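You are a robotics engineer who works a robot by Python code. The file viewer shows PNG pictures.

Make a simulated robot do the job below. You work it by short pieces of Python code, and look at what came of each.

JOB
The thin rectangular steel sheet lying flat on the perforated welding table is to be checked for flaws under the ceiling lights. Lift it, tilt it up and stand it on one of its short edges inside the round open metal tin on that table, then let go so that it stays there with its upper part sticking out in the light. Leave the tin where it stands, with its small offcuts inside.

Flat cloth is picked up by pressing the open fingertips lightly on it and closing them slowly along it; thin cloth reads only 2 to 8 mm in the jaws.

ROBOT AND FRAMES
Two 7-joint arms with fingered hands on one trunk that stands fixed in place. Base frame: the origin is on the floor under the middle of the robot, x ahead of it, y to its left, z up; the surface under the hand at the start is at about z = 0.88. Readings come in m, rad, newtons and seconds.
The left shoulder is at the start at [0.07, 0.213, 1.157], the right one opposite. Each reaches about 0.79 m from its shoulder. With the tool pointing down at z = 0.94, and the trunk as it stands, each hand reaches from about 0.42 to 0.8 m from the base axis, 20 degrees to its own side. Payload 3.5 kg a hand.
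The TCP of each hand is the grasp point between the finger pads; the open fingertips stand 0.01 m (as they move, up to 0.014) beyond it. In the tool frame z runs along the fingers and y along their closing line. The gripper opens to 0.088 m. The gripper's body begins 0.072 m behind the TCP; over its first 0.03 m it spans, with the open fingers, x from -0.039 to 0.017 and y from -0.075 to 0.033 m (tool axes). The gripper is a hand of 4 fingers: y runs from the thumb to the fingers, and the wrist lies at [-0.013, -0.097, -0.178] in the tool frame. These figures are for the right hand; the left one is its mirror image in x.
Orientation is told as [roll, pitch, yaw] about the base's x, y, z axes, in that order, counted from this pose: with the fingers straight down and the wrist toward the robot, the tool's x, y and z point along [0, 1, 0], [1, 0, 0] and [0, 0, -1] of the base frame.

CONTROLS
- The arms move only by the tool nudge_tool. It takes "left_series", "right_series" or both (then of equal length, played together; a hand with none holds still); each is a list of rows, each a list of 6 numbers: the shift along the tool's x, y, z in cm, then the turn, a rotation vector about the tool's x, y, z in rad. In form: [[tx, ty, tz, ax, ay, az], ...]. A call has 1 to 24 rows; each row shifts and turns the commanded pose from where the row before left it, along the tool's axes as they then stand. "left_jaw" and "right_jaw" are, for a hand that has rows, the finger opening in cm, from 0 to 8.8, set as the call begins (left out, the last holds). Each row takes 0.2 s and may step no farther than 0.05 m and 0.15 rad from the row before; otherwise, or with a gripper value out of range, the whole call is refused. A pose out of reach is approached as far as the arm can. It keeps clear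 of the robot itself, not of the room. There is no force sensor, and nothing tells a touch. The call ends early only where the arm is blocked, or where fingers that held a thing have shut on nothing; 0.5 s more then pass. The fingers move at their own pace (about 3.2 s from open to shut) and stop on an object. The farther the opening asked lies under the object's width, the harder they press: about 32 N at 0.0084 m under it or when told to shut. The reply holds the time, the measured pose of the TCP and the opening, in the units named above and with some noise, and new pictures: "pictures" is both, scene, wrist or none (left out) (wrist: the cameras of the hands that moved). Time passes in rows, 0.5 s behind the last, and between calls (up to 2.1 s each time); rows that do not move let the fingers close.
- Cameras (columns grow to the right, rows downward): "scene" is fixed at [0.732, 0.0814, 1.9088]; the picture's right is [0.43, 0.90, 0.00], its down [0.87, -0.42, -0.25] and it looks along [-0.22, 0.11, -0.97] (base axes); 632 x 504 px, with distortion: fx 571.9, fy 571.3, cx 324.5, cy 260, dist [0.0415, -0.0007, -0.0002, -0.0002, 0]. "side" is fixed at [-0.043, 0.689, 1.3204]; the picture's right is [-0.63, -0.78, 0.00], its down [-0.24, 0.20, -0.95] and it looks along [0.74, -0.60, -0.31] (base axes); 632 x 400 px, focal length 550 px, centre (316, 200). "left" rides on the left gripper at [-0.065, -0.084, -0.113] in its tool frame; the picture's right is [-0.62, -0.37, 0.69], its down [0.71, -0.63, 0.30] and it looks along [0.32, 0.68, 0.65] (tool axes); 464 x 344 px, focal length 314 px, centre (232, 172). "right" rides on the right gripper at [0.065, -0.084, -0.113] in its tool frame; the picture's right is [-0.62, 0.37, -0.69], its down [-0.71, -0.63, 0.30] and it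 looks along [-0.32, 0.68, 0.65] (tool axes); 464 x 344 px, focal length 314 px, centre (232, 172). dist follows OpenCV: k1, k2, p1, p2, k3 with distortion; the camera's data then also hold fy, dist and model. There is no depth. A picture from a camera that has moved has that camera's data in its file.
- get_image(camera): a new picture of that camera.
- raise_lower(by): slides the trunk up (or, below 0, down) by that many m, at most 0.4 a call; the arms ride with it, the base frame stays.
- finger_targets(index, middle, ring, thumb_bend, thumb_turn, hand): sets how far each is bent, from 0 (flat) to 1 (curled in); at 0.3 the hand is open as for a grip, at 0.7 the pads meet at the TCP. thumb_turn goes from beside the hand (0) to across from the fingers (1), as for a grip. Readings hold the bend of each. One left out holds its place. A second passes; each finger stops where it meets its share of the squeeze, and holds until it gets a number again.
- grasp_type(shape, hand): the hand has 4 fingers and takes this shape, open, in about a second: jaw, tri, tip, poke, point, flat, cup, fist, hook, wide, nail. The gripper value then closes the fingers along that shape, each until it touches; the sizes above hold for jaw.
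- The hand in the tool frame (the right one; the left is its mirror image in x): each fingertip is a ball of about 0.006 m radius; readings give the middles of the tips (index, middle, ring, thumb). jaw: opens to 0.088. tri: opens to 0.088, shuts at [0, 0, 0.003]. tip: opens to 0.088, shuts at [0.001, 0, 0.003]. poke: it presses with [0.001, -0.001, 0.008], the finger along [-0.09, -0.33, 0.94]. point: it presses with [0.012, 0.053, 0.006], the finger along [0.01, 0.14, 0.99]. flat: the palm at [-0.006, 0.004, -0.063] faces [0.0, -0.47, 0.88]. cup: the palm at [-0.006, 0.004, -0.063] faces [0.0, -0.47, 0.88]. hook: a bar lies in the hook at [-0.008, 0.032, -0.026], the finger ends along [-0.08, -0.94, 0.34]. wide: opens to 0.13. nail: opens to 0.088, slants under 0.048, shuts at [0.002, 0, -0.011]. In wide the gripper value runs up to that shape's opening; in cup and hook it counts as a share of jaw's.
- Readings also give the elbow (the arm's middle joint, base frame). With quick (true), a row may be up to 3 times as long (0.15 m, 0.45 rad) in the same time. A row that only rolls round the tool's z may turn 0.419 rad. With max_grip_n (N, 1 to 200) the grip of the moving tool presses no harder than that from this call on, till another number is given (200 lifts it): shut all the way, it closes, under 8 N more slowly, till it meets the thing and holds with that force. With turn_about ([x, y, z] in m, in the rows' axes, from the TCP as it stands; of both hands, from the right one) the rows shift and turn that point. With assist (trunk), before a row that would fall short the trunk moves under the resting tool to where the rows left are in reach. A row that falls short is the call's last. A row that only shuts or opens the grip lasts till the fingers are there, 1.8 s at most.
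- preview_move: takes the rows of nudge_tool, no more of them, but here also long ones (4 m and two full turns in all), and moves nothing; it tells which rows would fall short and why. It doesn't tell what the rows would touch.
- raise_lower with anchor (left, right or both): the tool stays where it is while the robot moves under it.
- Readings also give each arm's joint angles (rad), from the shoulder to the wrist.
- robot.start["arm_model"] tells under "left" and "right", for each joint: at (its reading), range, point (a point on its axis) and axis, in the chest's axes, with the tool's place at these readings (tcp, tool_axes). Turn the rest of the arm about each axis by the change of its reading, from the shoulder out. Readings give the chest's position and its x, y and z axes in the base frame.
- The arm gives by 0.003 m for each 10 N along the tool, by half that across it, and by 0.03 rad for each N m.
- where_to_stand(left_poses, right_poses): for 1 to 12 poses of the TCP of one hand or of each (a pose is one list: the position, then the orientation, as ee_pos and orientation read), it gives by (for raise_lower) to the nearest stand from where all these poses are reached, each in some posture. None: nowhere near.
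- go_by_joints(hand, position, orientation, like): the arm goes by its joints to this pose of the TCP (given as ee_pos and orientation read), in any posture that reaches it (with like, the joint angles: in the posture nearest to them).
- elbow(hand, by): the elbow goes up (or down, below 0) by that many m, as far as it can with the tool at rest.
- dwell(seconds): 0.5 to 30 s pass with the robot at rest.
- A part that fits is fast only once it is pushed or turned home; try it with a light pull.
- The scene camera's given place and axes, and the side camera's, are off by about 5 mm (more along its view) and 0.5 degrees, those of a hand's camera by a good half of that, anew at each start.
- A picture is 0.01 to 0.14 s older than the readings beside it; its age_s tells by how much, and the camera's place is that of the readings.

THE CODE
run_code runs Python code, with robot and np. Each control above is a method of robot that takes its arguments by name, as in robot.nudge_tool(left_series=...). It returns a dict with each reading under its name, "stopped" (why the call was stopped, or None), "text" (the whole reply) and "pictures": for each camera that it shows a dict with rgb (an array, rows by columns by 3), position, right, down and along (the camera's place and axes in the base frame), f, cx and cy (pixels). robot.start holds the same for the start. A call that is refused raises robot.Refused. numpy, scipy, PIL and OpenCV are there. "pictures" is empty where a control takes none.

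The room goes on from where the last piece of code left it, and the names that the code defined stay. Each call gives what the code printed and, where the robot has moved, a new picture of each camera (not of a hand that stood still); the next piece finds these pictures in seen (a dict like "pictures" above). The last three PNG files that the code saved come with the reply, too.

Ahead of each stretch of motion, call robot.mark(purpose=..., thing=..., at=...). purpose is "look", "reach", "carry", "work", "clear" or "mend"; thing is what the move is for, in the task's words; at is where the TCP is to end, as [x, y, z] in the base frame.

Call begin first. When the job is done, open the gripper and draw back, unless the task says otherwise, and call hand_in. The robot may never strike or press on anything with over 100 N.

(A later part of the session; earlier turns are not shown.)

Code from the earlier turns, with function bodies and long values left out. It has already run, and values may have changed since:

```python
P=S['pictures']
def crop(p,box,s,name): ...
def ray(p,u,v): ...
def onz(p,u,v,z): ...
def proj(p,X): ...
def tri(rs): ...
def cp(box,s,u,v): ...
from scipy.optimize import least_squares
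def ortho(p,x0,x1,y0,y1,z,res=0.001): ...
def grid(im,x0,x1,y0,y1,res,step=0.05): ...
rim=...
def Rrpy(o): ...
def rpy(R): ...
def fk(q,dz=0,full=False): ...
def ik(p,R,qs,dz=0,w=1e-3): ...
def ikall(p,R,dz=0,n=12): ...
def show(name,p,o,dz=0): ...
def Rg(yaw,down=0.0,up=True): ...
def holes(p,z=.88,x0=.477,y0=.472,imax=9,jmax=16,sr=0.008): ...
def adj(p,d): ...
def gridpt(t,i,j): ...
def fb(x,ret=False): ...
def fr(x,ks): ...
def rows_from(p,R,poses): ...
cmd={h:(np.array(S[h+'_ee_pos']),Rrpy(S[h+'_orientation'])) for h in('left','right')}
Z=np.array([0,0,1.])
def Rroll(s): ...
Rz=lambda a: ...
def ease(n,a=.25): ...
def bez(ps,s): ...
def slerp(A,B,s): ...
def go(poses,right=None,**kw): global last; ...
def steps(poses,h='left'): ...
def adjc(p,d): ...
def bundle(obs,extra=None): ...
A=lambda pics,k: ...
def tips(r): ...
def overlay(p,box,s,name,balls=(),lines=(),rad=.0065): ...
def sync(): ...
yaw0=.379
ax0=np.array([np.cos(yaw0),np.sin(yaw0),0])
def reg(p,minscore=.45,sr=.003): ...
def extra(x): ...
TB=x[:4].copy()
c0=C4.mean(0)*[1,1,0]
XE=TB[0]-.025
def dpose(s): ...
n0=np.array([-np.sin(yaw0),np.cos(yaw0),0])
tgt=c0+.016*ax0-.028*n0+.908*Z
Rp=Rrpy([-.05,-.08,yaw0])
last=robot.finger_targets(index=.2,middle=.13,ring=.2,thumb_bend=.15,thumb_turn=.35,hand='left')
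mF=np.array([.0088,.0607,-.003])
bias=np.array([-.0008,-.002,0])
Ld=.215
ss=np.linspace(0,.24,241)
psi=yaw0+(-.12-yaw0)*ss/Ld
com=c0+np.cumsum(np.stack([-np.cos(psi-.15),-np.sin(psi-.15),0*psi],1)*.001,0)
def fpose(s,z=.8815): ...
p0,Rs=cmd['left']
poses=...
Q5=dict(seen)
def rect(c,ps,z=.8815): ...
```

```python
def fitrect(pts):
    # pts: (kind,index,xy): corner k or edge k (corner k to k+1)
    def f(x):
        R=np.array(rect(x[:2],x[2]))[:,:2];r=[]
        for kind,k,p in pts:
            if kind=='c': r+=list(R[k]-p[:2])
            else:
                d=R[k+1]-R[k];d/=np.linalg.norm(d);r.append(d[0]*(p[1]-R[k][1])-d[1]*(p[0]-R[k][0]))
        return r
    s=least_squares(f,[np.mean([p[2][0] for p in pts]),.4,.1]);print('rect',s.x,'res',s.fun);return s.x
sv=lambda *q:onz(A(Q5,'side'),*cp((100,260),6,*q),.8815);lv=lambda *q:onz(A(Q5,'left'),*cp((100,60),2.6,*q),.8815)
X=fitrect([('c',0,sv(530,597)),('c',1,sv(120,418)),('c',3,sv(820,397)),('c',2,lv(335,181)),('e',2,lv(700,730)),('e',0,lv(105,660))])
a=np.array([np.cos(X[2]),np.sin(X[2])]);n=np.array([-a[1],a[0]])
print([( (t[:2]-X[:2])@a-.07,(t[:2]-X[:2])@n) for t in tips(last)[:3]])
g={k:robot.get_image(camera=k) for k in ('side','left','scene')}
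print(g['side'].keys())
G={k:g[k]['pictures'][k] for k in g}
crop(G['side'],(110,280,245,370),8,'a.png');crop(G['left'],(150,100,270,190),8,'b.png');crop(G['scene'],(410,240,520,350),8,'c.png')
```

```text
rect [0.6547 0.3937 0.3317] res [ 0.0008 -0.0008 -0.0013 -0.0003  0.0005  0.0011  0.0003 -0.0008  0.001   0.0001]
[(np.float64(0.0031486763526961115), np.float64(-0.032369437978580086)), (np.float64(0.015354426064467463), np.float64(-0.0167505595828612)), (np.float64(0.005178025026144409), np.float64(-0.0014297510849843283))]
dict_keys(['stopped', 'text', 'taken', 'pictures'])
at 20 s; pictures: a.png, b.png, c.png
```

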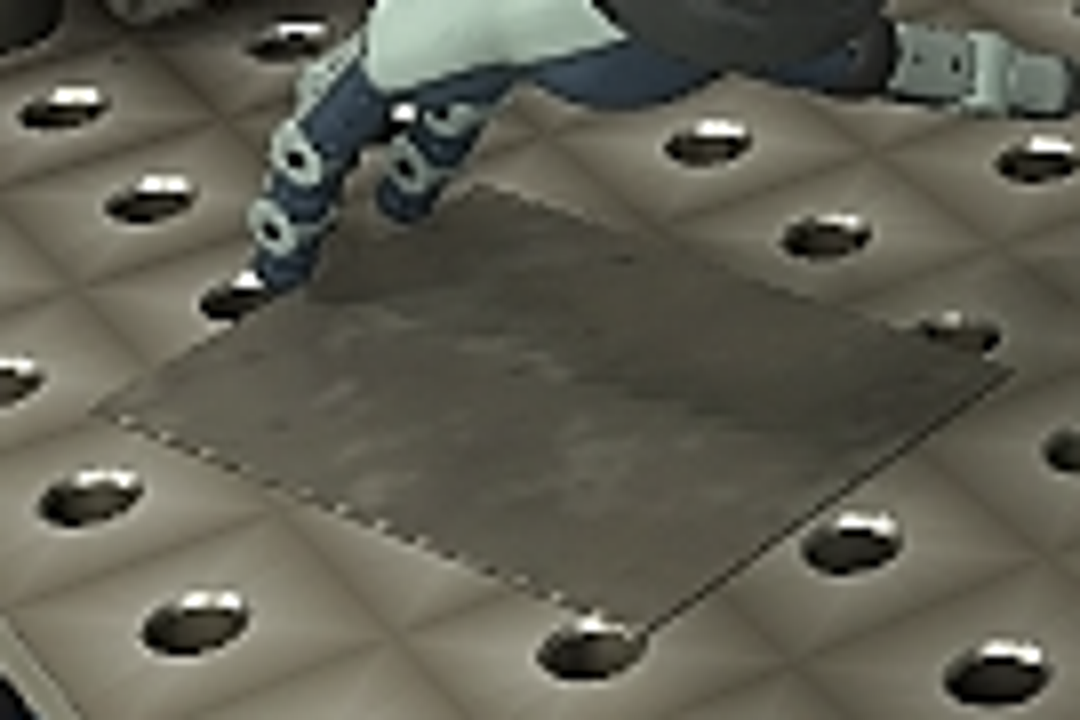

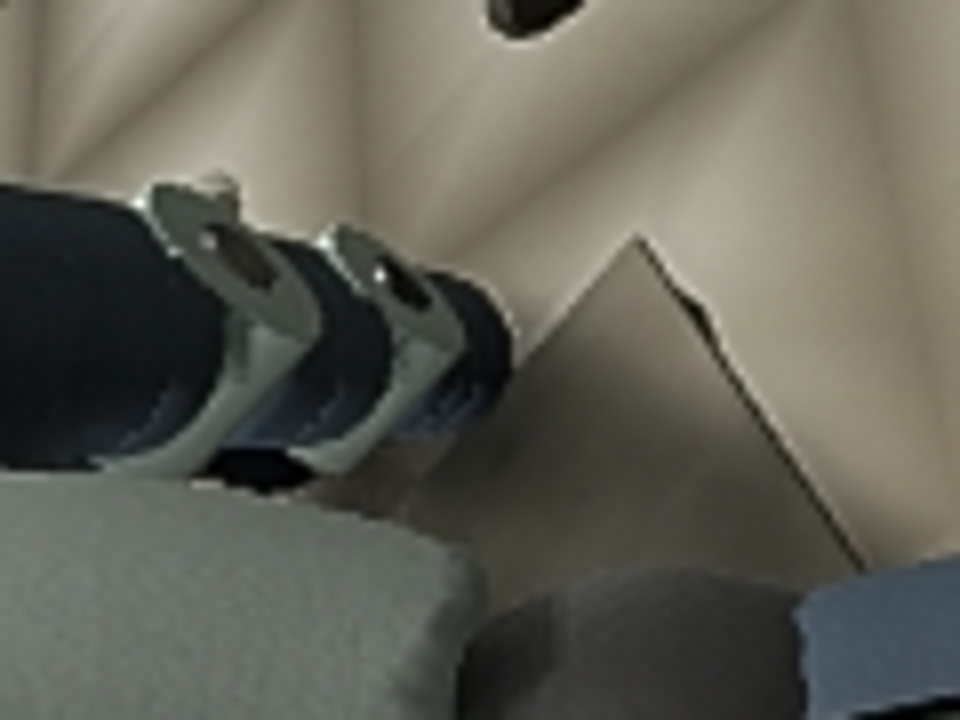

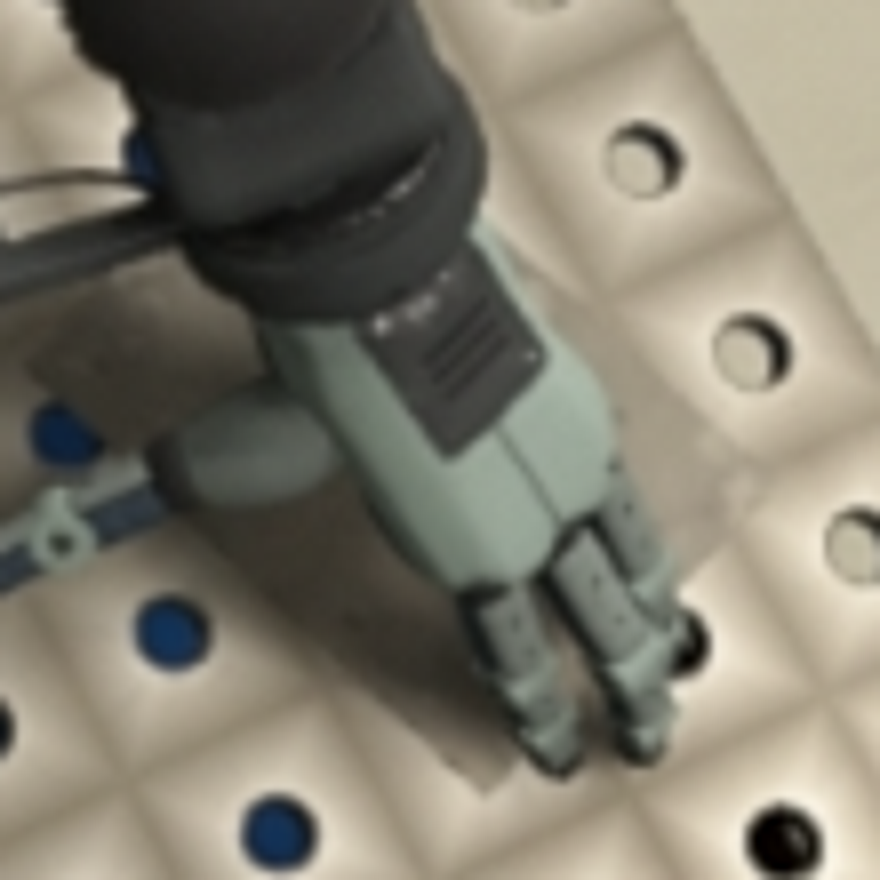

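```python
def plan_push(X,psi1,L,delta):
    p0,Rs=cmd['left'];c=np.array([X[0],X[1],0])
    ss=np.linspace(0,L,201);ps=X[2]+(psi1-X[2])*ss/L
    cm=c+np.vstack([np.zeros(3),np.cumsum(np.stack([-np.cos(ps-delta),-np.sin(ps-delta),0*ps],1)[1:]*L/200,0)])
    def f(s):
        i=int(round(s/L*200));Rr=Rz(ps[i]-X[2]);return cm[i]+Rr@(p0-c),Rr@Rs
    return f,cm,ps
f,cm,ps=plan_push(X,-.01,.15,.12)
poses=[f(.15*s) for s in ease(14,.2)]
print(steps(poses),cm[-1])
robot.mark(purpose='work',thing='steel sheet',at=poses[-1][0].tolist())
r=go(poses,pictures='both');print(tips(last))
Q6=dict(last['pictures']);print(Q6.keys())
if 'side' not in Q6: Q6['side']=robot.get_image(camera='side')['pictures']['side']
overlay(A(Q6,'side'),(150,280,310,400),6,'a.png',tips(last),[rect(cm[-1],ps[-1])],.006)
overlay(A(Q6,'left'),(100,60,464,344),2.6,'b.png',tips(last),[rect(cm[-1],ps[-1])],.006)
```

```text
(np.float64(1.4218568136111833), np.float64(0.030752531824554813)) [0.5056 0.3877 0.    ]
time_s: 22.9
left_ee_pos: [0.5182, 0.3599, 0.8773]
left_orientation: [-0.05, -0.067, -0.014]
left_finger_gap: 0.1218
left_shape: fingers
left_bend: [0.18, 0.12, 0.2, 0.17, 0.38]
left_fingertips: [[-0.0033, 0.0634, -0.0044], [0.0093, 0.0749, -0.0046], [0.0255, 0.0624, -0.0048], [-0.0723, -0.0514, -0.0344]]
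left_joint angles: [2.023, -0.007, -0.808, 1.831, -0.93, 0.426, -0.202]
left_elbow: [0.343, 0.2321, 1.2676]
right_ee_pos: [0.5125, -0.0093, 1.2402]
right_orientation: [-0.001, 0.001, 0.001]
right_finger_gap: 0.0875
right_shape: jaw
right_bend: [0.3, 0.3, 0.3, 0.3, 0.97]
right_fingertips: [[0.0053, 0.0488, 0.0018], [-0.0091, 0.0504, 0.0027], [-0.0234, 0.0495, -0.0001], [0.0005, -0.0499, 0.0009]]
right_joint angles: [2.665, 0.014, 1.073, 1.306, 1.215, -0.555, -0.293]
right_elbow: [0.2192, -0.1933, 1.4107]
left joints allow a turn about the tool's z of: [1.396, -4.538]
trunk travel left (down, up): [-0.72, 0.12]
chest position: [0.0041, 0.0005, 1.1571]
chest axes: [[1.0, -0.0001, -0.003], [0.0001, 1.0, -0.0006], [0.003, 0.0006, 1.0]]
stopped None cmd [0.5191 0.3627 0.8757] err [-0.0009 -0.0028  0.0016] [ 0.0078 -0.0121 -0.0006]
[[0.5811 0.3559 0.8861]
 [0.5928 0.3684 0.8864]
 [0.5806 0.3847 0.885 ]
 [0.4634 0.2902 0.9117]]
dict_keys(['scene', 'left'])
at 23 s; pictures: scene, left, side, a.png, b.png
```

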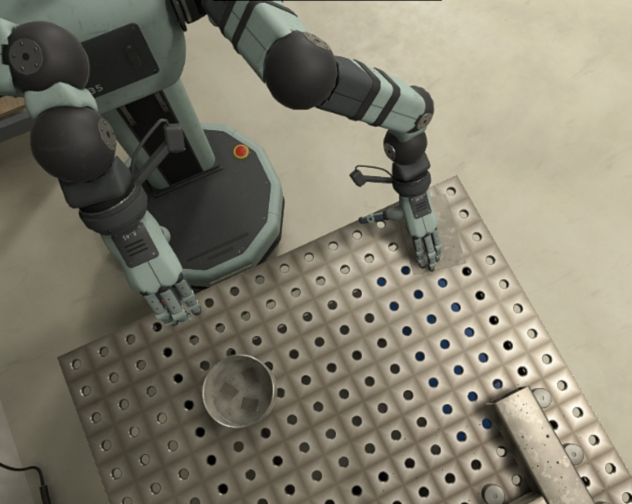

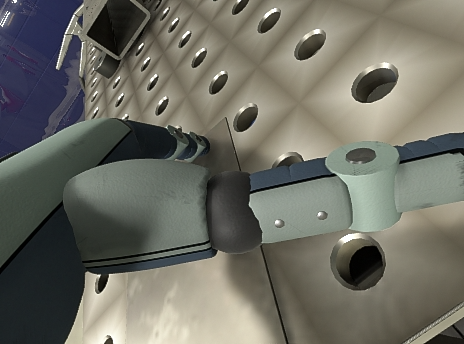

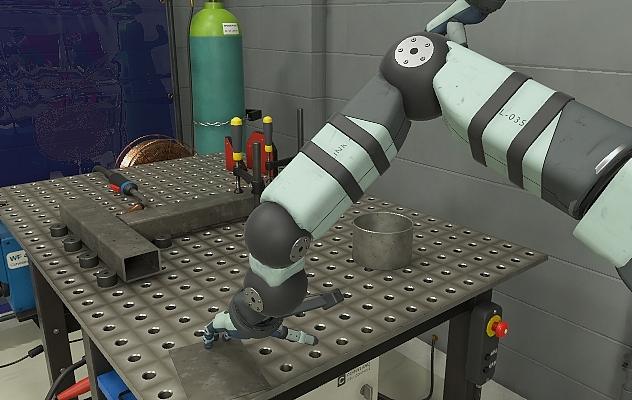

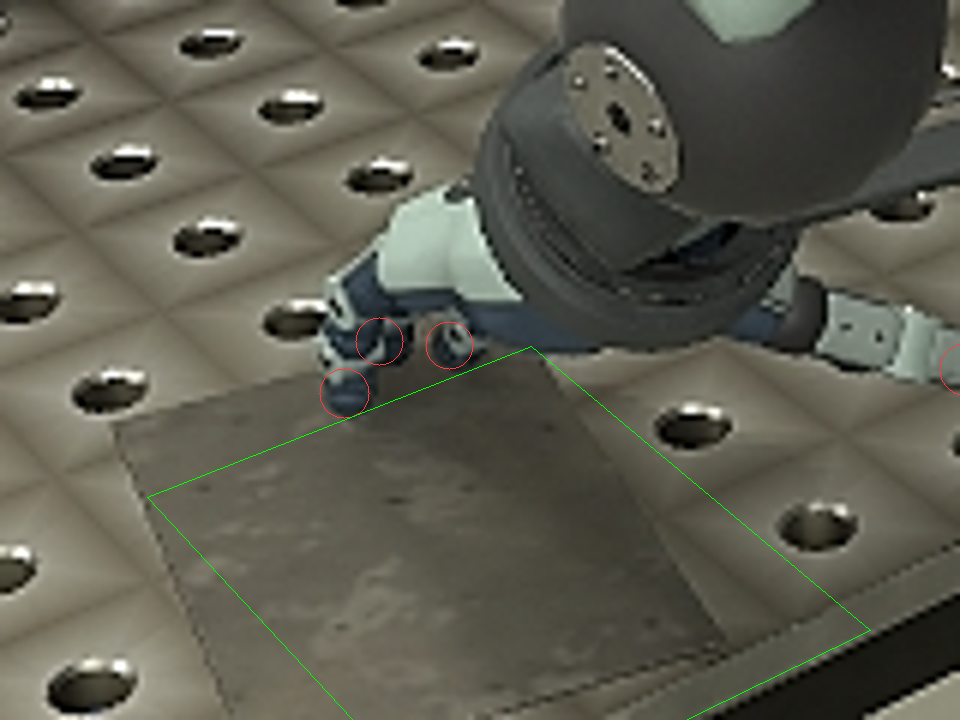

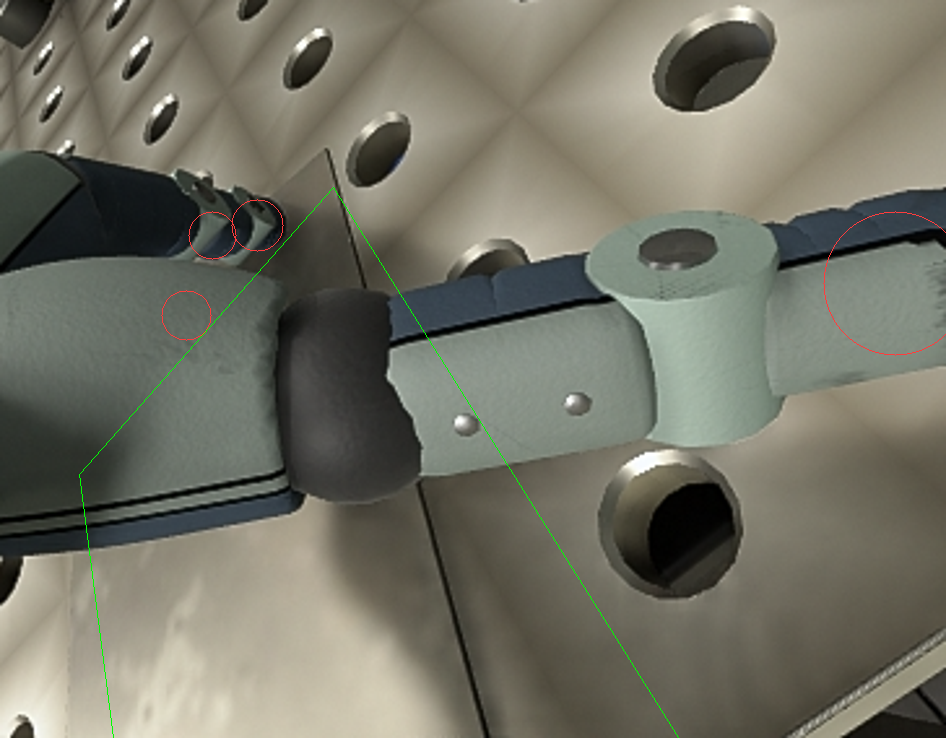

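```python
sv=lambda *q:onz(A(Q6,'side'),*cp((150,280),6,*q),.8815);lv=lambda *q:onz(A(Q6,'left'),*cp((100,60),2.6,*q),.8815)
X=fitrect([('c',1,sv(112,428)),('c',3,sv(728,640)),('e',0,sv(225,700)),('e',3,sv(490,712)),('c',2,lv(326,149)),('e',2,lv(484,730)),('e',0,lv(70,660))])
a=np.array([np.cos(X[2]),np.sin(X[2])]);n=np.array([-a[1],a[0]])
print(np.array([( (t[:2]-X[:2])@a-.07,(t[:2]-X[:2])@n) for t in tips(last)[:3]]))
print(np.array(rect(X[:2],X[2])))
Q6=dict(seen)
overlay(A(Q6,'scene'),(375,165,485,285),8,'a.png',tips(last),[rect(X[:2],X[2])],.006)
crop(Q6['side'],(160,300,280,400),9,'b.png');crop(Q6['left'],(150,100,270,190),8,'c.png')
```

```text
rect [ 0.5296  0.3978 -0.2146] res [ 0.0019  0.0001 -0.0009  0.      0.0002 -0.0012  0.0003  0.0005 -0.0005  0.0002]
[[-0.0108 -0.0299]
 [-0.002  -0.0153]
 [-0.0174 -0.0019]]
[[0.4719 0.4615 0.8815]
 [0.6087 0.4317 0.8815]
 [0.5874 0.334  0.8815]
 [0.4506 0.3638 0.8815]
 [0.4719 0.4615 0.8815]]
at 23 s; pictures: a.png, b.png, c.png
```

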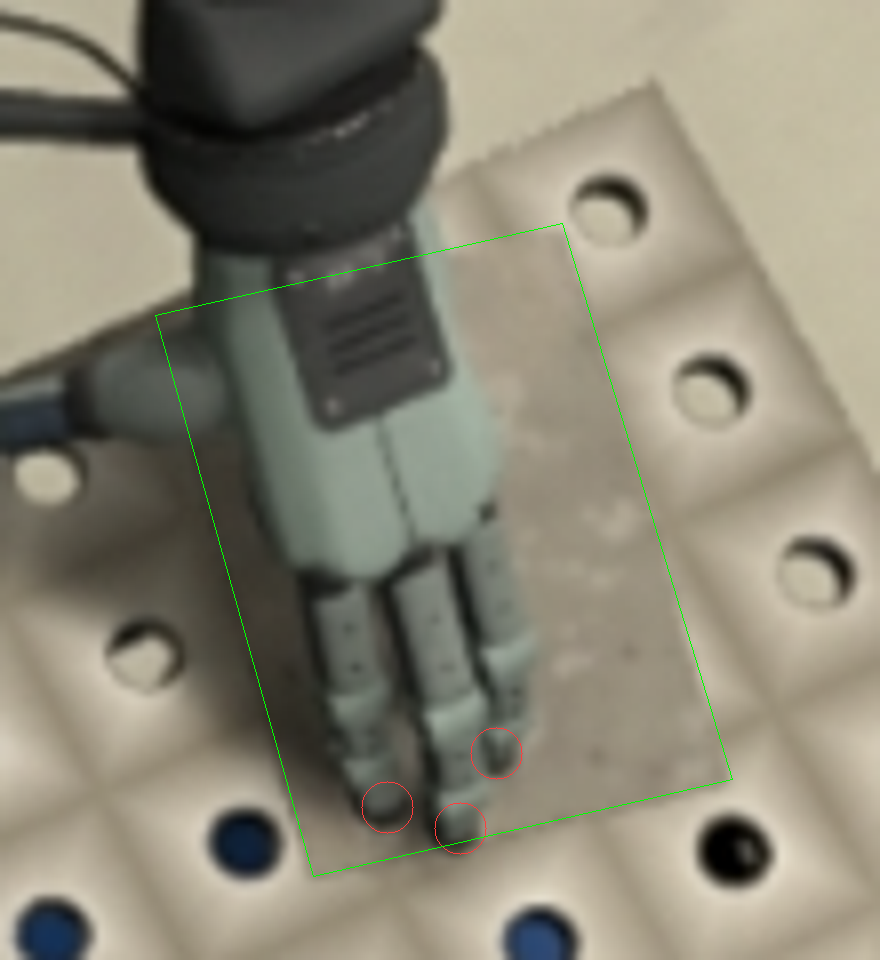

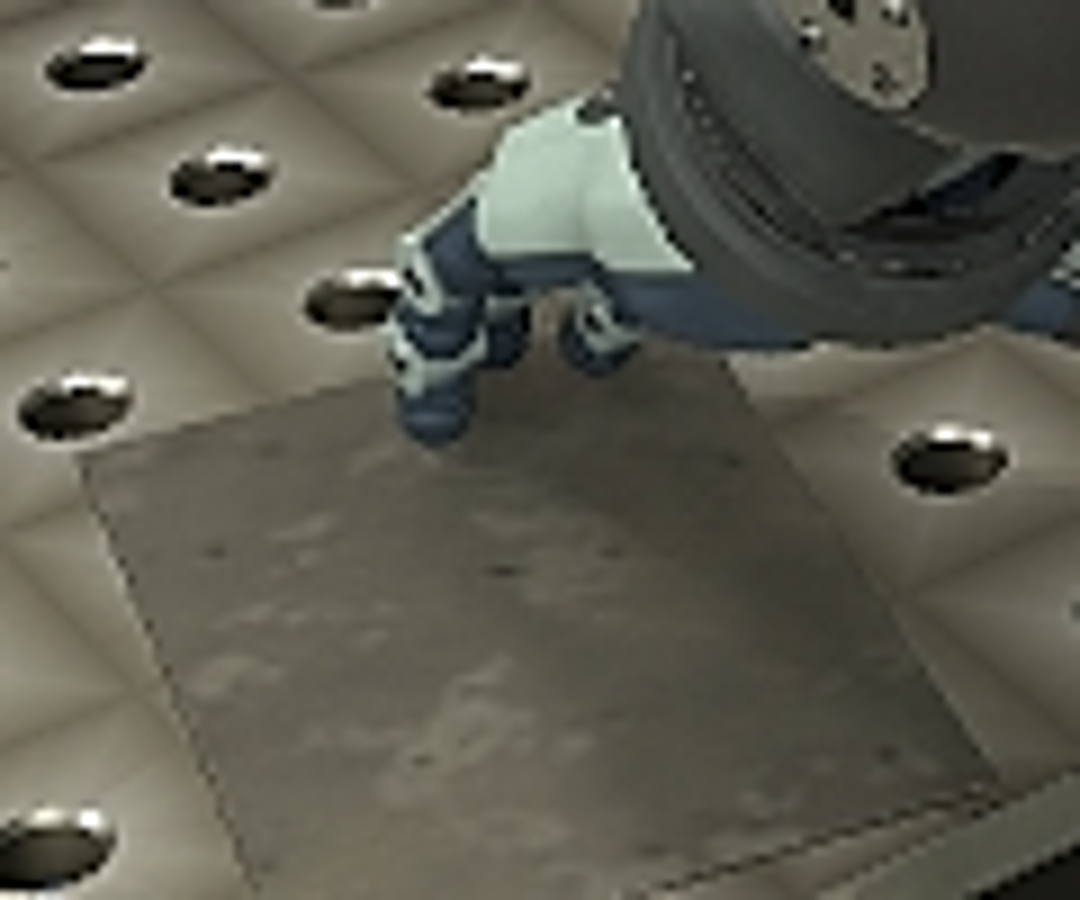

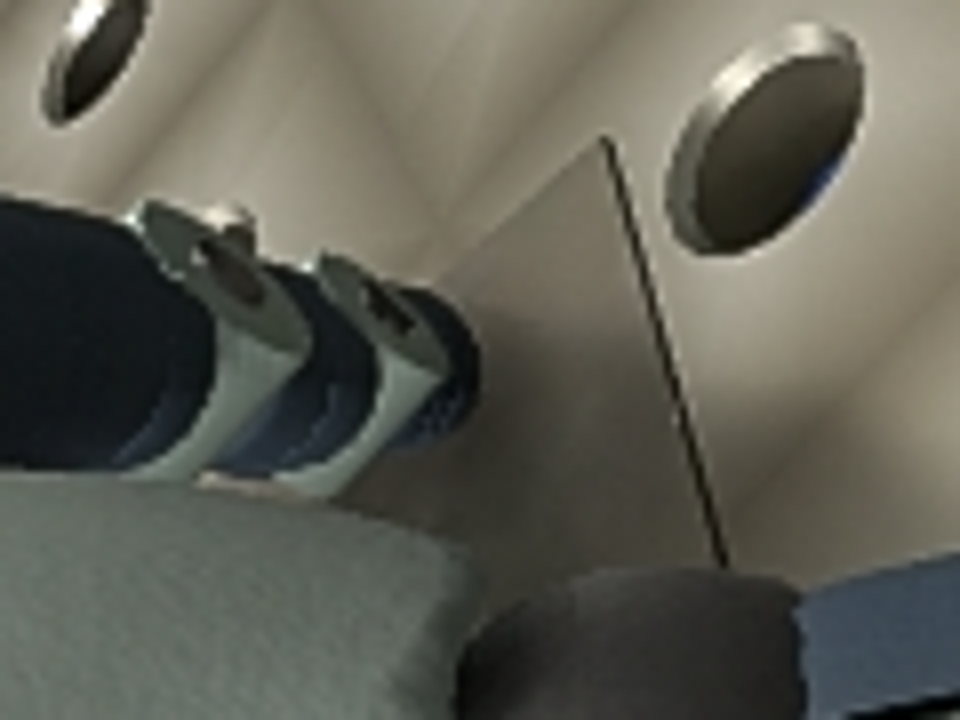

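```python
p0,Rs=cmd['left'];c=np.array([X[0],X[1],0]);a=np.array([np.cos(X[2]),np.sin(X[2]),0]);n=np.array([-a[1],a[0],0])
Rh=Rrpy([-.035,-.04,X[2]]);mF=np.array([.0095,.0615,-.004]);bias=np.array([-.001,-.0025,0])
hp=lambda s,z=.8797:(c+(.074-s)*a+z*Z-Rh@mF-bias,Rh)
up=hp(-.008,.894)[0]
poses=[(p0+.01*Z,Rs),((p0+.013*Z)*.6+up*.4,slerp(Rs,Rh,.4)),((p0+.013*Z)*.15+up*.85+.001*Z,slerp(Rs,Rh,.85)),hp(-.008,.891),hp(-.008,.884),hp(-.0075,.880)]+[hp(-.0075+.0655*s) for s in ease(12,.2)]
print(steps(poses))
robot.mark(purpose='work',thing='steel sheet',at=poses[-1][0].tolist())
r=go(poses);print(tips(last))
def snap(): return {k:robot.get_image(camera=k)['pictures'][k] for k in ('side','left','scene')}
Q7=snap();Xp=np.r_[(c-.058*a)[:2],X[2]]
overlay(A(Q7,'scene'),(365,150,485,280),7,'a.png',tips(last),[rect(Xp[:2],Xp[2])],.006)
overlay(A(Q7,'left'),(60,60,464,344),2.5,'b.png',tips(last),[rect(Xp[:2],Xp[2])],.006)
overlay(A(Q7,'side'),(160,300,320,400),6,'c.png',tips(last),[rect(Xp[:2],Xp[2])],.006)
```

```text
(np.float64(1.710999891763746), np.float64(0.09113670513223618))
time_s: 27.0
left_ee_pos: [0.4836, 0.3977, 0.8775]
left_orientation: [-0.028, -0.052, -0.218]
left_finger_gap: 0.1196
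left_shape: fingers
left_bend: [0.21, 0.14, 0.2, 0.19, 0.38]
left_fingertips: [[-0.0053, 0.0614, -0.0031], [0.0109, 0.0715, -0.0025], [0.023, 0.0605, -0.0035], [-0.0723, -0.0514, -0.0344]]
left_joint angles: [1.99, 0.164, -0.916, 1.766, -1.173, 0.312, -0.548]
left_elbow: [0.339, 0.2831, 1.2565]
right_ee_pos: [0.5129, -0.0087, 1.2419]
right_orientation: [-0.001, 0.001, 0.001]
right_finger_gap: 0.0875
right_shape: jaw
right_bend: [0.3, 0.3, 0.3, 0.3, 0.97]
right_fingertips: [[0.0053, 0.0488, 0.0018], [-0.0091, 0.0504, 0.0027], [-0.0234, 0.0495, -0.0001], [0.0005, -0.0499, 0.0009]]
right_joint angles: [2.665, 0.014, 1.073, 1.304, 1.215, -0.557, -0.293]
right_elbow: [0.2192, -0.1933, 1.4107]
left joints allow a turn about the tool's z of: [3.142, -4.887]
trunk travel left (down, up): [-0.72, 0.12]
chest position: [0.0039, 0.0005, 1.157]
chest axes: [[1.0, 0.0, -0.0028], [0.0, 1.0, -0.0005], [0.0028, 0.0005, 1.0]]
stopped None cmd [0.4843 0.4005 0.8736] err [-0.0007 -0.0028  0.0039] [ 0.0043 -0.0132 -0.003 ]
[[0.5422 0.3794 0.8839]
 [0.5556 0.393  0.8834]
 [0.5474 0.4072 0.8835]
 [0.4162 0.3396 0.9112]]
at 27 s; pictures: scene, left, side, a.png, b.png, c.png
```

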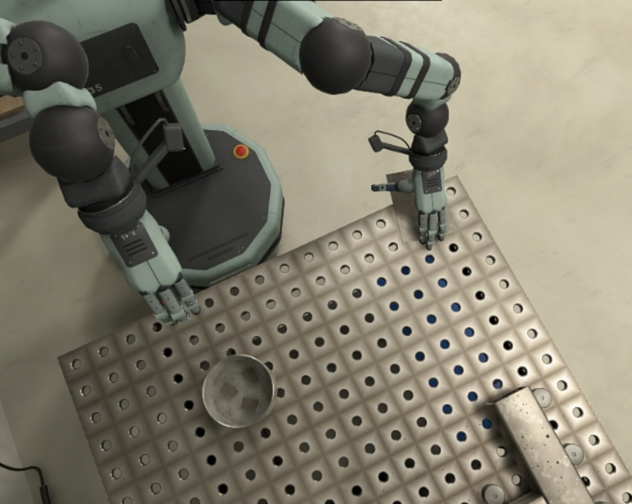

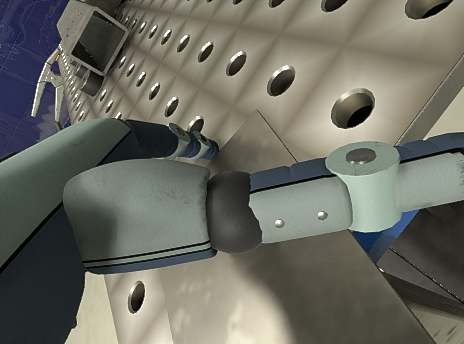

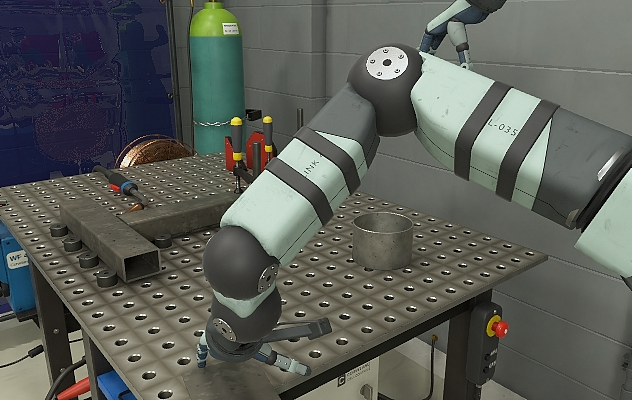

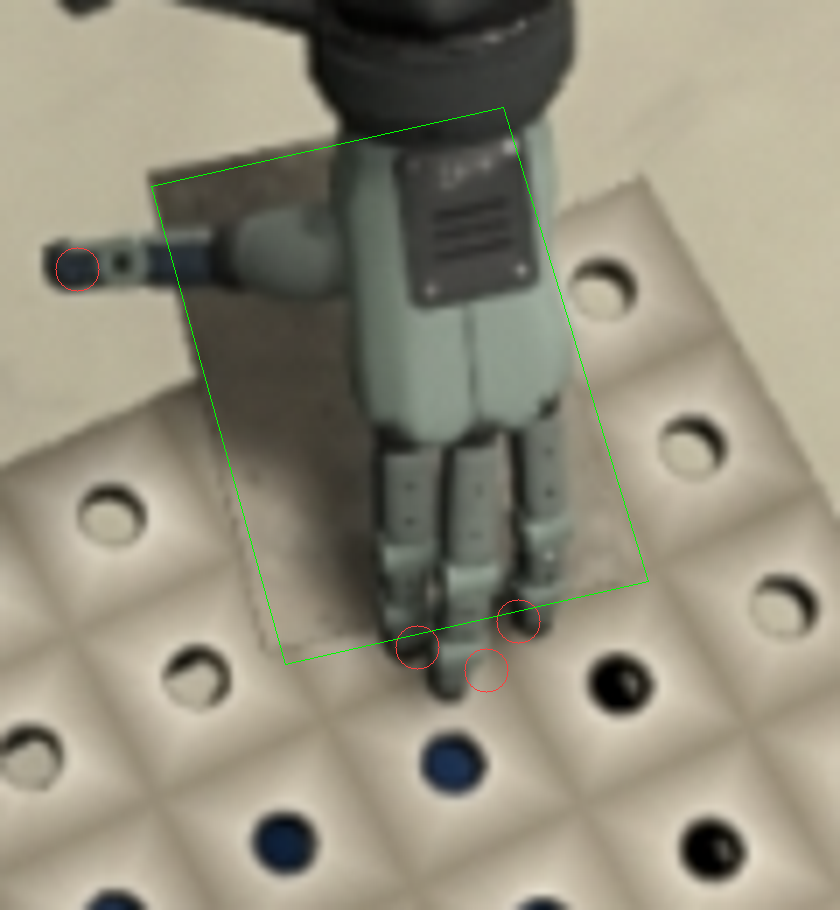

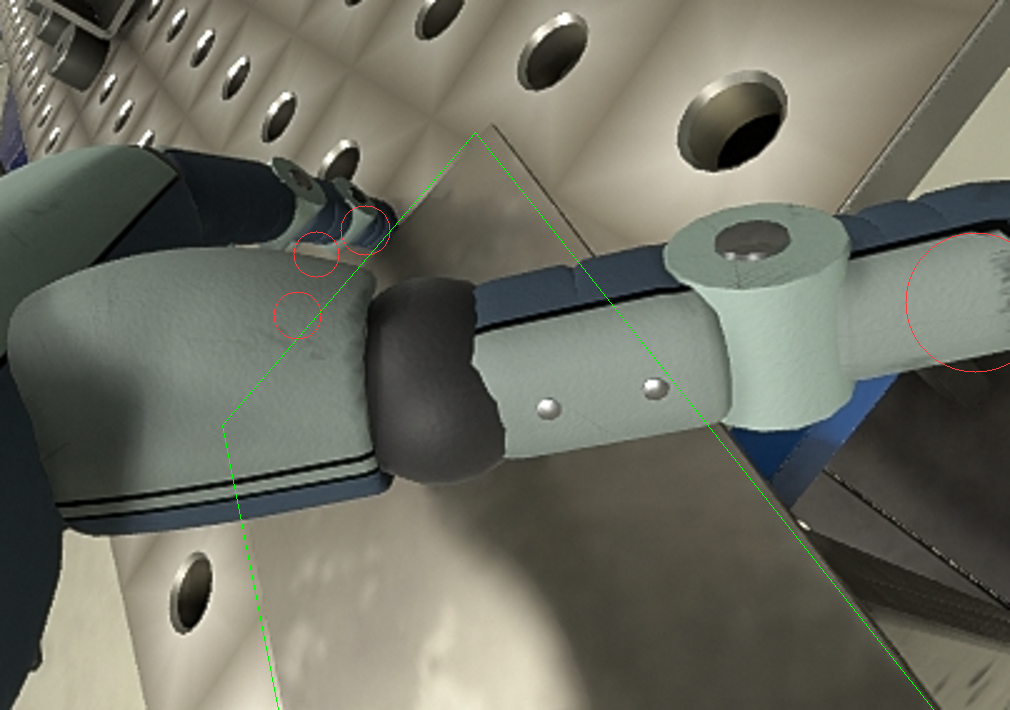

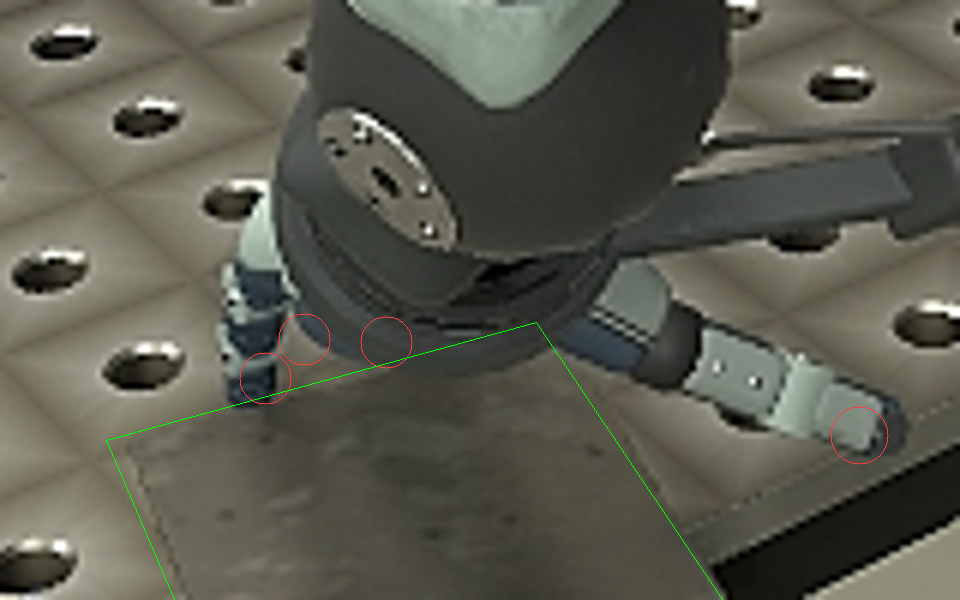

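```python
sv=lambda *q:onz(A(Q7,'side'),*cp((160,300),6,*q),.8815);lv=lambda *q:onz(A(Q7,'left'),*cp((60,60),2.5,*q),.8815);cv_=lambda *q:onz(A(Q7,'scene'),*cp((365,150),7,*q),.8815)
X=fitrect([('c',1,sv(122,437)),('e',0,sv(185,590)),('c',2,lv(490,125)),('e',2,lv(935,700)),('e',0,lv(280,680)),('c',3,cv_(148,174)),('c',2,cv_(266,660))])
c=np.array([X[0],X[1],.8808]);yg=X[2];a=np.array([np.cos(yg),np.sin(yg),0]);n=np.array([-a[1],a[0],0]);edge=c-.07*a;print(edge)
Ra=Rrpy([0,0,yg]);Rb=Rg(yg);axis=(a-Z)/np.sqrt(2)
p0,Rs=cmd['left'];pl=p0+.05*Z
pre=edge-.028*a+.001*Z;pg=edge+.02*a
pth=lambda s:bez([pl,pl+.05*Z-.04*a,pre+.10*Z-.025*a,pre],s)
poses=[(pl,Ra)]+[(pth(s),Rroll(s)) for s in (.25,.5,.75,1)]+[(pg,Rb)]
def carry(s,yf=-.5):
    th=np.pi/2*np.sin(np.pi/2*min(1,s/.6));u=np.clip((s-.1)/.8,0,1);ph=(yf-yg-np.pi)*u
    return bez([pg,pg+.15*Z+.02*a,[.50,.30,1.12],[.58,.12,1.11],[.644,-.03,1.10]],s),Rg(yg+ph,th)
poses+=[carry(s) for s in np.linspace(0,1,11)[1:]]+[(np.array([.644,-.03,1.0]),carry(1)[1])]
rr=[[0]*6 for _ in poses];rr[6]=[-25,-5,0,0,0,0]
r=robot.preview_move(left_series=rows_from(*cmd['left'],poses),right_series=rr);print(r['text'])
q=np.array(last['left_joint angles'])
for p,R in poses:
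    q,e=ik(p,R,q);print(p,'%.4f'%e,q)
```

```text
rect [ 0.4709  0.4084 -0.2398] res [ 0.0001 -0.0005 -0.0003 -0.0004 -0.0003  0.0001 -0.0002  0.0006 -0.0006 -0.0004  0.0009]
[0.4029 0.425  0.8808]
every row is in reach
left fingertips at the last pose, as now bent (base frame): [[0.69, -0.066, 1.0], [0.707, -0.065, 1.0], [0.708, -0.036, 1.0], [0.563, -0.073, 1.033]]
right fingertips at the last pose, as now bent (base frame): [[0.511, -0.255, 1.24], [0.512, -0.269, 1.239], [0.512, -0.283, 1.242], [0.412, -0.26, 1.24]]
[0.4843 0.4005 0.9236] 0.0000 [ 2.0866  0.0911 -1.0013  1.777  -1.1827  0.1821 -0.4917]
[0.4475 0.4102 0.9522] 0.0000 [ 2.2132  0.3183 -1.0228  1.7901 -1.255   0.0008  0.0695]
[0.4063 0.4219 0.9589] 0.0000 [ 2.302   0.5441 -1.0689  1.8899 -1.3073 -0.0659  0.5561]
[0.377  0.4307 0.9375] 0.0000 [ 2.3286  0.7537 -1.0712  2.0203 -1.3127 -0.0134  1.0161]
[0.3757 0.4317 0.8818] 0.0000 [ 2.2781  0.9701 -0.8669  2.0956 -1.1729  0.1709  1.5314]
[0.4224 0.4203 0.8808] 0.0000 [ 2.2409  0.907  -0.6918  2.0451 -1.0478  0.2456  1.6593]
[0.4324 0.4119 0.937 ] 0.0000 [ 2.4648  0.3419 -0.8246  2.151  -0.7274  0.0192  2.2027]
[0.4466 0.3915 0.9852] 0.0000 [ 2.4615  0.058  -0.8339  1.9023 -0.7082 -0.5498  2.1819]
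[0.4646 0.3602 1.0249] 0.0000 [ 2.4057 -0.2155 -0.8458  1.7443 -0.7134 -0.8086  2.0086]
[0.4858 0.3194 1.0561] 0.0000 [ 2.5314 -0.3814 -0.5849  1.7583 -0.2864 -0.8553  1.5519]
[0.5096 0.2708 1.079 ] 0.0000 [ 2.693  -0.3814 -0.2237  1.8072  0.1465 -0.7049  1.0975]
[0.5354 0.2158 1.0941] 0.0000 [ 2.7704 -0.3814 -0.0986  1.8186  0.1202 -0.5339  0.8241]
[0.5625 0.1564 1.1024] 0.0000 [ 2.7653 -0.3532 -0.0626  1.7474 -0.0469 -0.4344  0.5618]
[0.5901 0.0943 1.105 ] 0.0000 [ 2.6768 -0.3042 -0.0397  1.5883 -0.2325 -0.4066  0.2926]
[0.6176 0.0314 1.1036] 0.0000 [ 2.4963 -0.2464 -0.0079  1.2988 -0.4274 -0.4929  0.0475]
[ 0.644 -0.03   1.1  ] 0.0000 [ 2.337  -0.3187  0.0541  0.9978 -0.3474 -0.6208  0.1331]
[ 0.644 -0.03   1.   ] 0.0000 [ 2.2085 -0.3687  0.0158  1.1141 -0.298  -0.3824  0.0871]
at 27 s; pictures: scene, side
```

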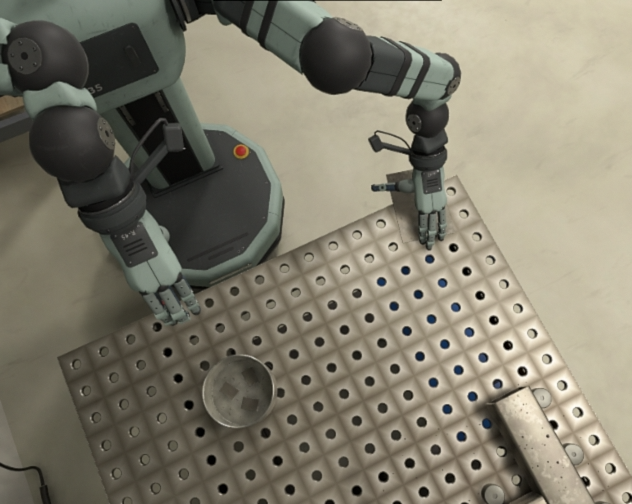

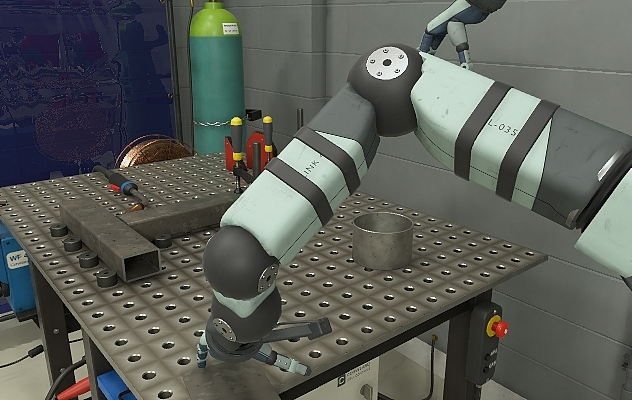

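```python
HP=np.array([[x_,y_,z_] for x_ in(-.012,.01,.032) for y_ in(-.057,-.02,.02,.06) for z_ in(.009,-.02,-.05)]+[[.039,.05,-.06],[.039,0,-.1],[-.065,-.084,-.113]])
def clear(p,R):
    W=p+HP@R.T;d=W-c
    ds=np.linalg.norm(np.c_[np.maximum(np.abs(d@a)-.07,0),np.maximum(np.abs(d@n)-.05,0),d[:,2]],axis=1).min()
    dt=np.linalg.norm(np.c_[np.maximum(XE-W[:,0],0),np.maximum(W[:,2]-.88,0)],axis=1).min()
    return round(min(ds,dt),3)
s0=.08
pl=p0+.05*Z-.005*a;pre=edge-.022*a+.001*Z
pth=lambda s:bez([pl,pl+.04*Z-.05*a,pre+.075*Z-.035*a,pre-.02*a+.01*Z,pre],s)
roll=[(pth(s),Rroll(s0+(1-s0)*u)) for s,u in zip(ease(24,.15),ease(24,.15))]
print([float(clear(*p)) for p in roll])
assert min(clear(*p) for p in roll)>.015
poses=[(p0+.008*Z+.001*a,Rs),(p0+.022*Z+.002*a,slerp(Rs,Rroll(s0),.15)),(p0+.038*Z,slerp(Rs,Rroll(s0),.6)),(pl,Rroll(s0))]
print(steps(poses))
robot.mark(purpose='reach',thing='steel sheet',at=pre.tolist())
r=go(poses)
last=robot.grasp_type(shape='tri',hand='left');print(last['left_fingertips'],last['left_bend'])
print(steps(roll))
r=go(roll,left_jaw=3.0);print(tips(last))
```

```text
[0.028, 0.029, 0.031, 0.032, 0.031, 0.029, 0.026, 0.021, 0.016, 0.009, 0.003, 0.01, 0.006, 0.007, 0.005, 0.016, 0.023, 0.02, 0.019, 0.02, 0.021, 0.022, 0.023, 0.023]
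Traceback (most recent call last):
  File "code30", line 13, in <module>
    assert min(clear(*p) for p in roll)>.015
           ^^^^^^^^^^^^^^^^^^^^^^^^^^^^^^^^^
AssertionError
at 27 s; pictures: none, as the robot has not moved
```

```python
pth=lambda s:bez([pl,pl+.05*Z-.05*a,pre+.11*Z-.03*a,pre-.025*a+.035*Z,pre],s)
roll=[(pth(s),Rroll(s0+(1-s0)*u)) for s,u in zip(ease(24,.15),ease(24,.15))]
print([float(clear(*p)) for p in roll])
assert min(clear(*p) for p in roll)>.015
poses=[(p0+.008*Z+.001*a,Rs),(p0+.022*Z+.002*a,slerp(Rs,Rroll(s0),.15)),(p0+.038*Z,slerp(Rs,Rroll(s0),.6)),(pl,Rroll(s0))]
st=steps(poses+roll);print(st);assert st[0]<5 and st[1]<.15
robot.mark(purpose='reach',thing='steel sheet',at=pre.tolist())
r=go(poses)
last=robot.grasp_type(shape='tri',hand='left');print(last['left_fingertips'],last['left_bend'])
r=go(roll,left_jaw=3.0);print(tips(last))
```

```text
[0.028, 0.03, 0.034, 0.037, 0.039, 0.04, 0.039, 0.037, 0.033, 0.029, 0.023, 0.02, 0.022, 0.02, 0.019, 0.013, 0.015, 0.023, 0.023, 0.019, 0.019, 0.021, 0.022, 0.023]
Traceback (most recent call last):
  File "code31", line 5, in <module>
    assert min(clear(*p) for p in roll)>.015
           ^^^^^^^^^^^^^^^^^^^^^^^^^^^^^^^^^
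AssertionError
at 27 s; pictures: none, as the robot has not moved
```

```python
pth=lambda s:bez([pl,pl+.05*Z-.055*a,pre+.11*Z-.042*a,pre-.032*a+.035*Z,pre],s)
roll=[(pth(s),Rroll(s0+(1-s0)*u)) for s,u in zip(ease(24,.15),ease(24,.15))]
print([float(clear(*p)) for p in roll])
assert min(clear(*p) for p in roll)>.013
poses=[(p0+.008*Z+.001*a,Rs),(p0+.022*Z+.002*a,slerp(Rs,Rroll(s0),.15)),(p0+.038*Z,slerp(Rs,Rroll(s0),.6)),(pl,Rroll(s0))]
st=steps(poses+roll);print(st);assert st[0]<5 and st[1]<.15
robot.mark(purpose='reach',thing='steel sheet',at=pre.tolist())
r=go(poses)
last=robot.grasp_type(shape='tri',hand='left');print(last['left_fingertips'],last['left_bend'])
r=go(roll,left_jaw=3.0);print(tips(last))
```

```text
[0.028, 0.03, 0.034, 0.037, 0.039, 0.04, 0.039, 0.037, 0.033, 0.029, 0.024, 0.025, 0.027, 0.025, 0.023, 0.019, 0.021, 0.027, 0.027, 0.022, 0.02, 0.021, 0.023, 0.023]
(np.float64(1.6124515496597114), np.float64(0.1416796686913049))
time_s: 28.8
left_ee_pos: [0.4766, 0.3991, 0.9246]
left_orientation: [-0.167, 0.02, -0.064]
left_finger_gap: 0.1195
left_shape: fingers
left_bend: [0.2, 0.13, 0.2, 0.17, 0.38]
left_fingertips: [[-0.0068, 0.0609, -0.0033], [0.0095, 0.0731, -0.0044], [0.0235, 0.0624, -0.0035], [-0.0723, -0.0514, -0.0344]]
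left_joint angles: [2.121, 0.154, -0.979, 1.785, -1.178, 0.134, -0.314]
left_elbow: [0.3261, 0.2837, 1.2947]
right_ee_pos: [0.5134, -0.0083, 1.2417]
right_orientation: [-0.001, 0.002, 0.001]
right_finger_gap: 0.0875
right_shape: jaw
right_bend: [0.3, 0.3, 0.3, 0.3, 0.97]
right_fingertips: [[0.0053, 0.0488, 0.0018], [-0.0091, 0.0504, 0.0027], [-0.0234, 0.0495, -0.0001], [0.0005, -0.0499, 0.0009]]
right_joint angles: [2.665, 0.014, 1.073, 1.306, 1.215, -0.557, -0.295]
right_elbow: [0.2192, -0.1933, 1.4107]
left joints allow a turn about the tool's z of: [1.222, -4.887]
trunk travel left (down, up): [-0.72, 0.12]
chest position: [0.0038, 0.0007, 1.1562]
chest axes: [[1.0, 0.0, -0.0032], [0.0, 1.0, -0.0011], [0.0032, 0.0011, 1.0]]
stopped None cmd [0.4794 0.4017 0.9236] err [-0.0028 -0.0026  0.001 ] [ 0.01    0.0037 -0.0012]
[[-0.0075, 0.0499, 0.0031], [0.0074, 0.0504, 0.0027], [0.0203, -0.0066, -0.0416], [-0.0033, -0.0512, 0.0013]] [0.3, 0.3, 0.92, 0.27, 0.96]
time_s: 34.8
left_ee_pos: [0.3784, 0.4269, 0.8826]
left_orientation: [-1.143, 1.563, 1.762]
left_finger_gap: 0.0288
left_shape: tri
left_bend: [0.56, 0.57, 0.95, 0.57, 1.0]
left_fingertips: [[-0.0064, 0.0211, 0.0027], [0.0081, 0.0205, 0.0029], [0.0211, -0.0058, -0.0459], [-0.0005, -0.0203, 0.0034]]
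left_joint angles: [2.498, 1.047, -0.913, 2.138, -0.988, 0.152, 1.478]
left_elbow: [0.1624, 0.4794, 1.2496]
right_ee_pos: [0.5135, -0.0094, 1.241]
right_orientation: [-0.001, 0.002, 0.001]
right_finger_gap: 0.0875
right_shape: jaw
right_bend: [0.3, 0.3, 0.3, 0.3, 0.97]
right_fingertips: [[0.0053, 0.0488, 0.0018], [-0.0091, 0.0504, 0.0027], [-0.0234, 0.0495, -0.0001], [0.0005, -0.0499, 0.0009]]
right_joint angles: [2.663, 0.014, 1.07, 1.297, 1.215, -0.56, -0.3]
right_elbow: [0.2183, -0.1917, 1.4124]
left joints allow a turn about the tool's z of: [4.712, -1.396]
trunk travel left (down, up): [-0.72, 0.12]
chest position: [0.0018, 0.0025, 1.1562]
chest axes: [[1.0, 0.0, -0.0023], [0.0, 1.0, -0.0018], [0.0023, 0.0018, 1.0]]
stopped None cmd [0.3816 0.4303 0.8818] err [-0.0032 -0.0034  0.0008] [0.0077 0.0015 0.0032]
[[0.3825 0.4327 0.8615]
 [0.3793 0.4185 0.862 ]
 [0.3288 0.4171 0.8884]
 [0.3819 0.4264 0.9029]]
at 35 s; pictures: scene, left, side
```

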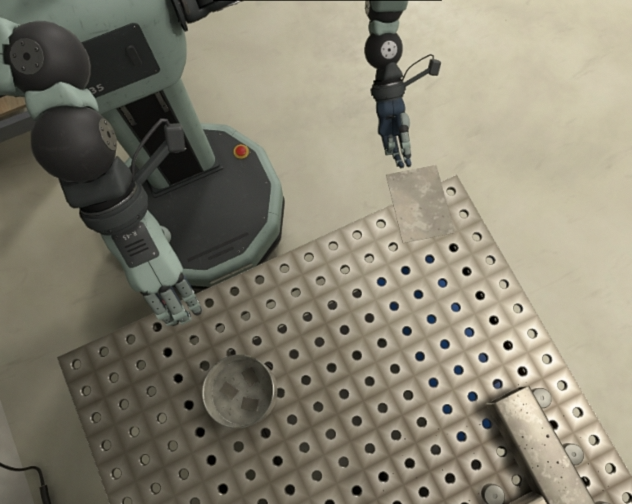

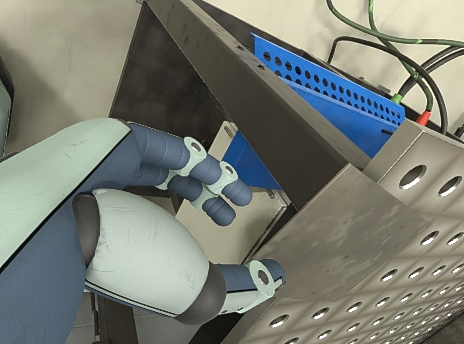

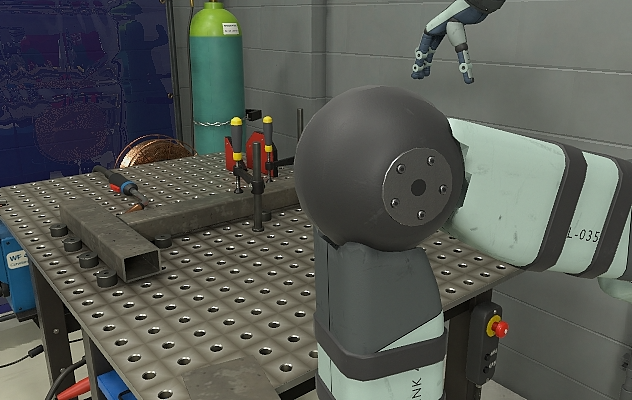

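```python
Q8=dict(seen)
overlay(A(Q8,'scene'),(365,130,485,260),7,'a.png',tips(last),[rect(X[:2],X[2])],.006)
overlay(A(Q8,'left'),(150,110,464,344),3,'b.png',tips(last),[rect(X[:2],X[2]),[[XE,.3,.88],[XE,TB[1]+.025,.88],[.6,TB[1]+.025,.88]]],.006)
def circ(T,z): return [[T[0]+T[3]*np.cos(t),T[1]+T[3]*np.sin(t),z] for t in np.linspace(0,2*np.pi,60)]
def fr(x,ks):
    return [(np.hypot(*(onz(A(P,k),*q,x[2])[:2]-x[:2]))-x[3])*(0.5 if k=='side' else 1) for k in ks for q in rim[k]]
s=least_squares(fr,[.65,-.03,.96,.06],args=(['scene','side','right'],)); print('tin',s.x,np.std(s.fun));TIN=s.x
overlay(A(Q8,'scene'),(190,340,290,440),7,'c.png',[],[circ(TIN,TIN[2])])
```

```text
tin [ 0.6448 -0.0305  0.9547  0.0569] 0.0005198675055067989
at 35 s; pictures: a.png, b.png, c.png
```

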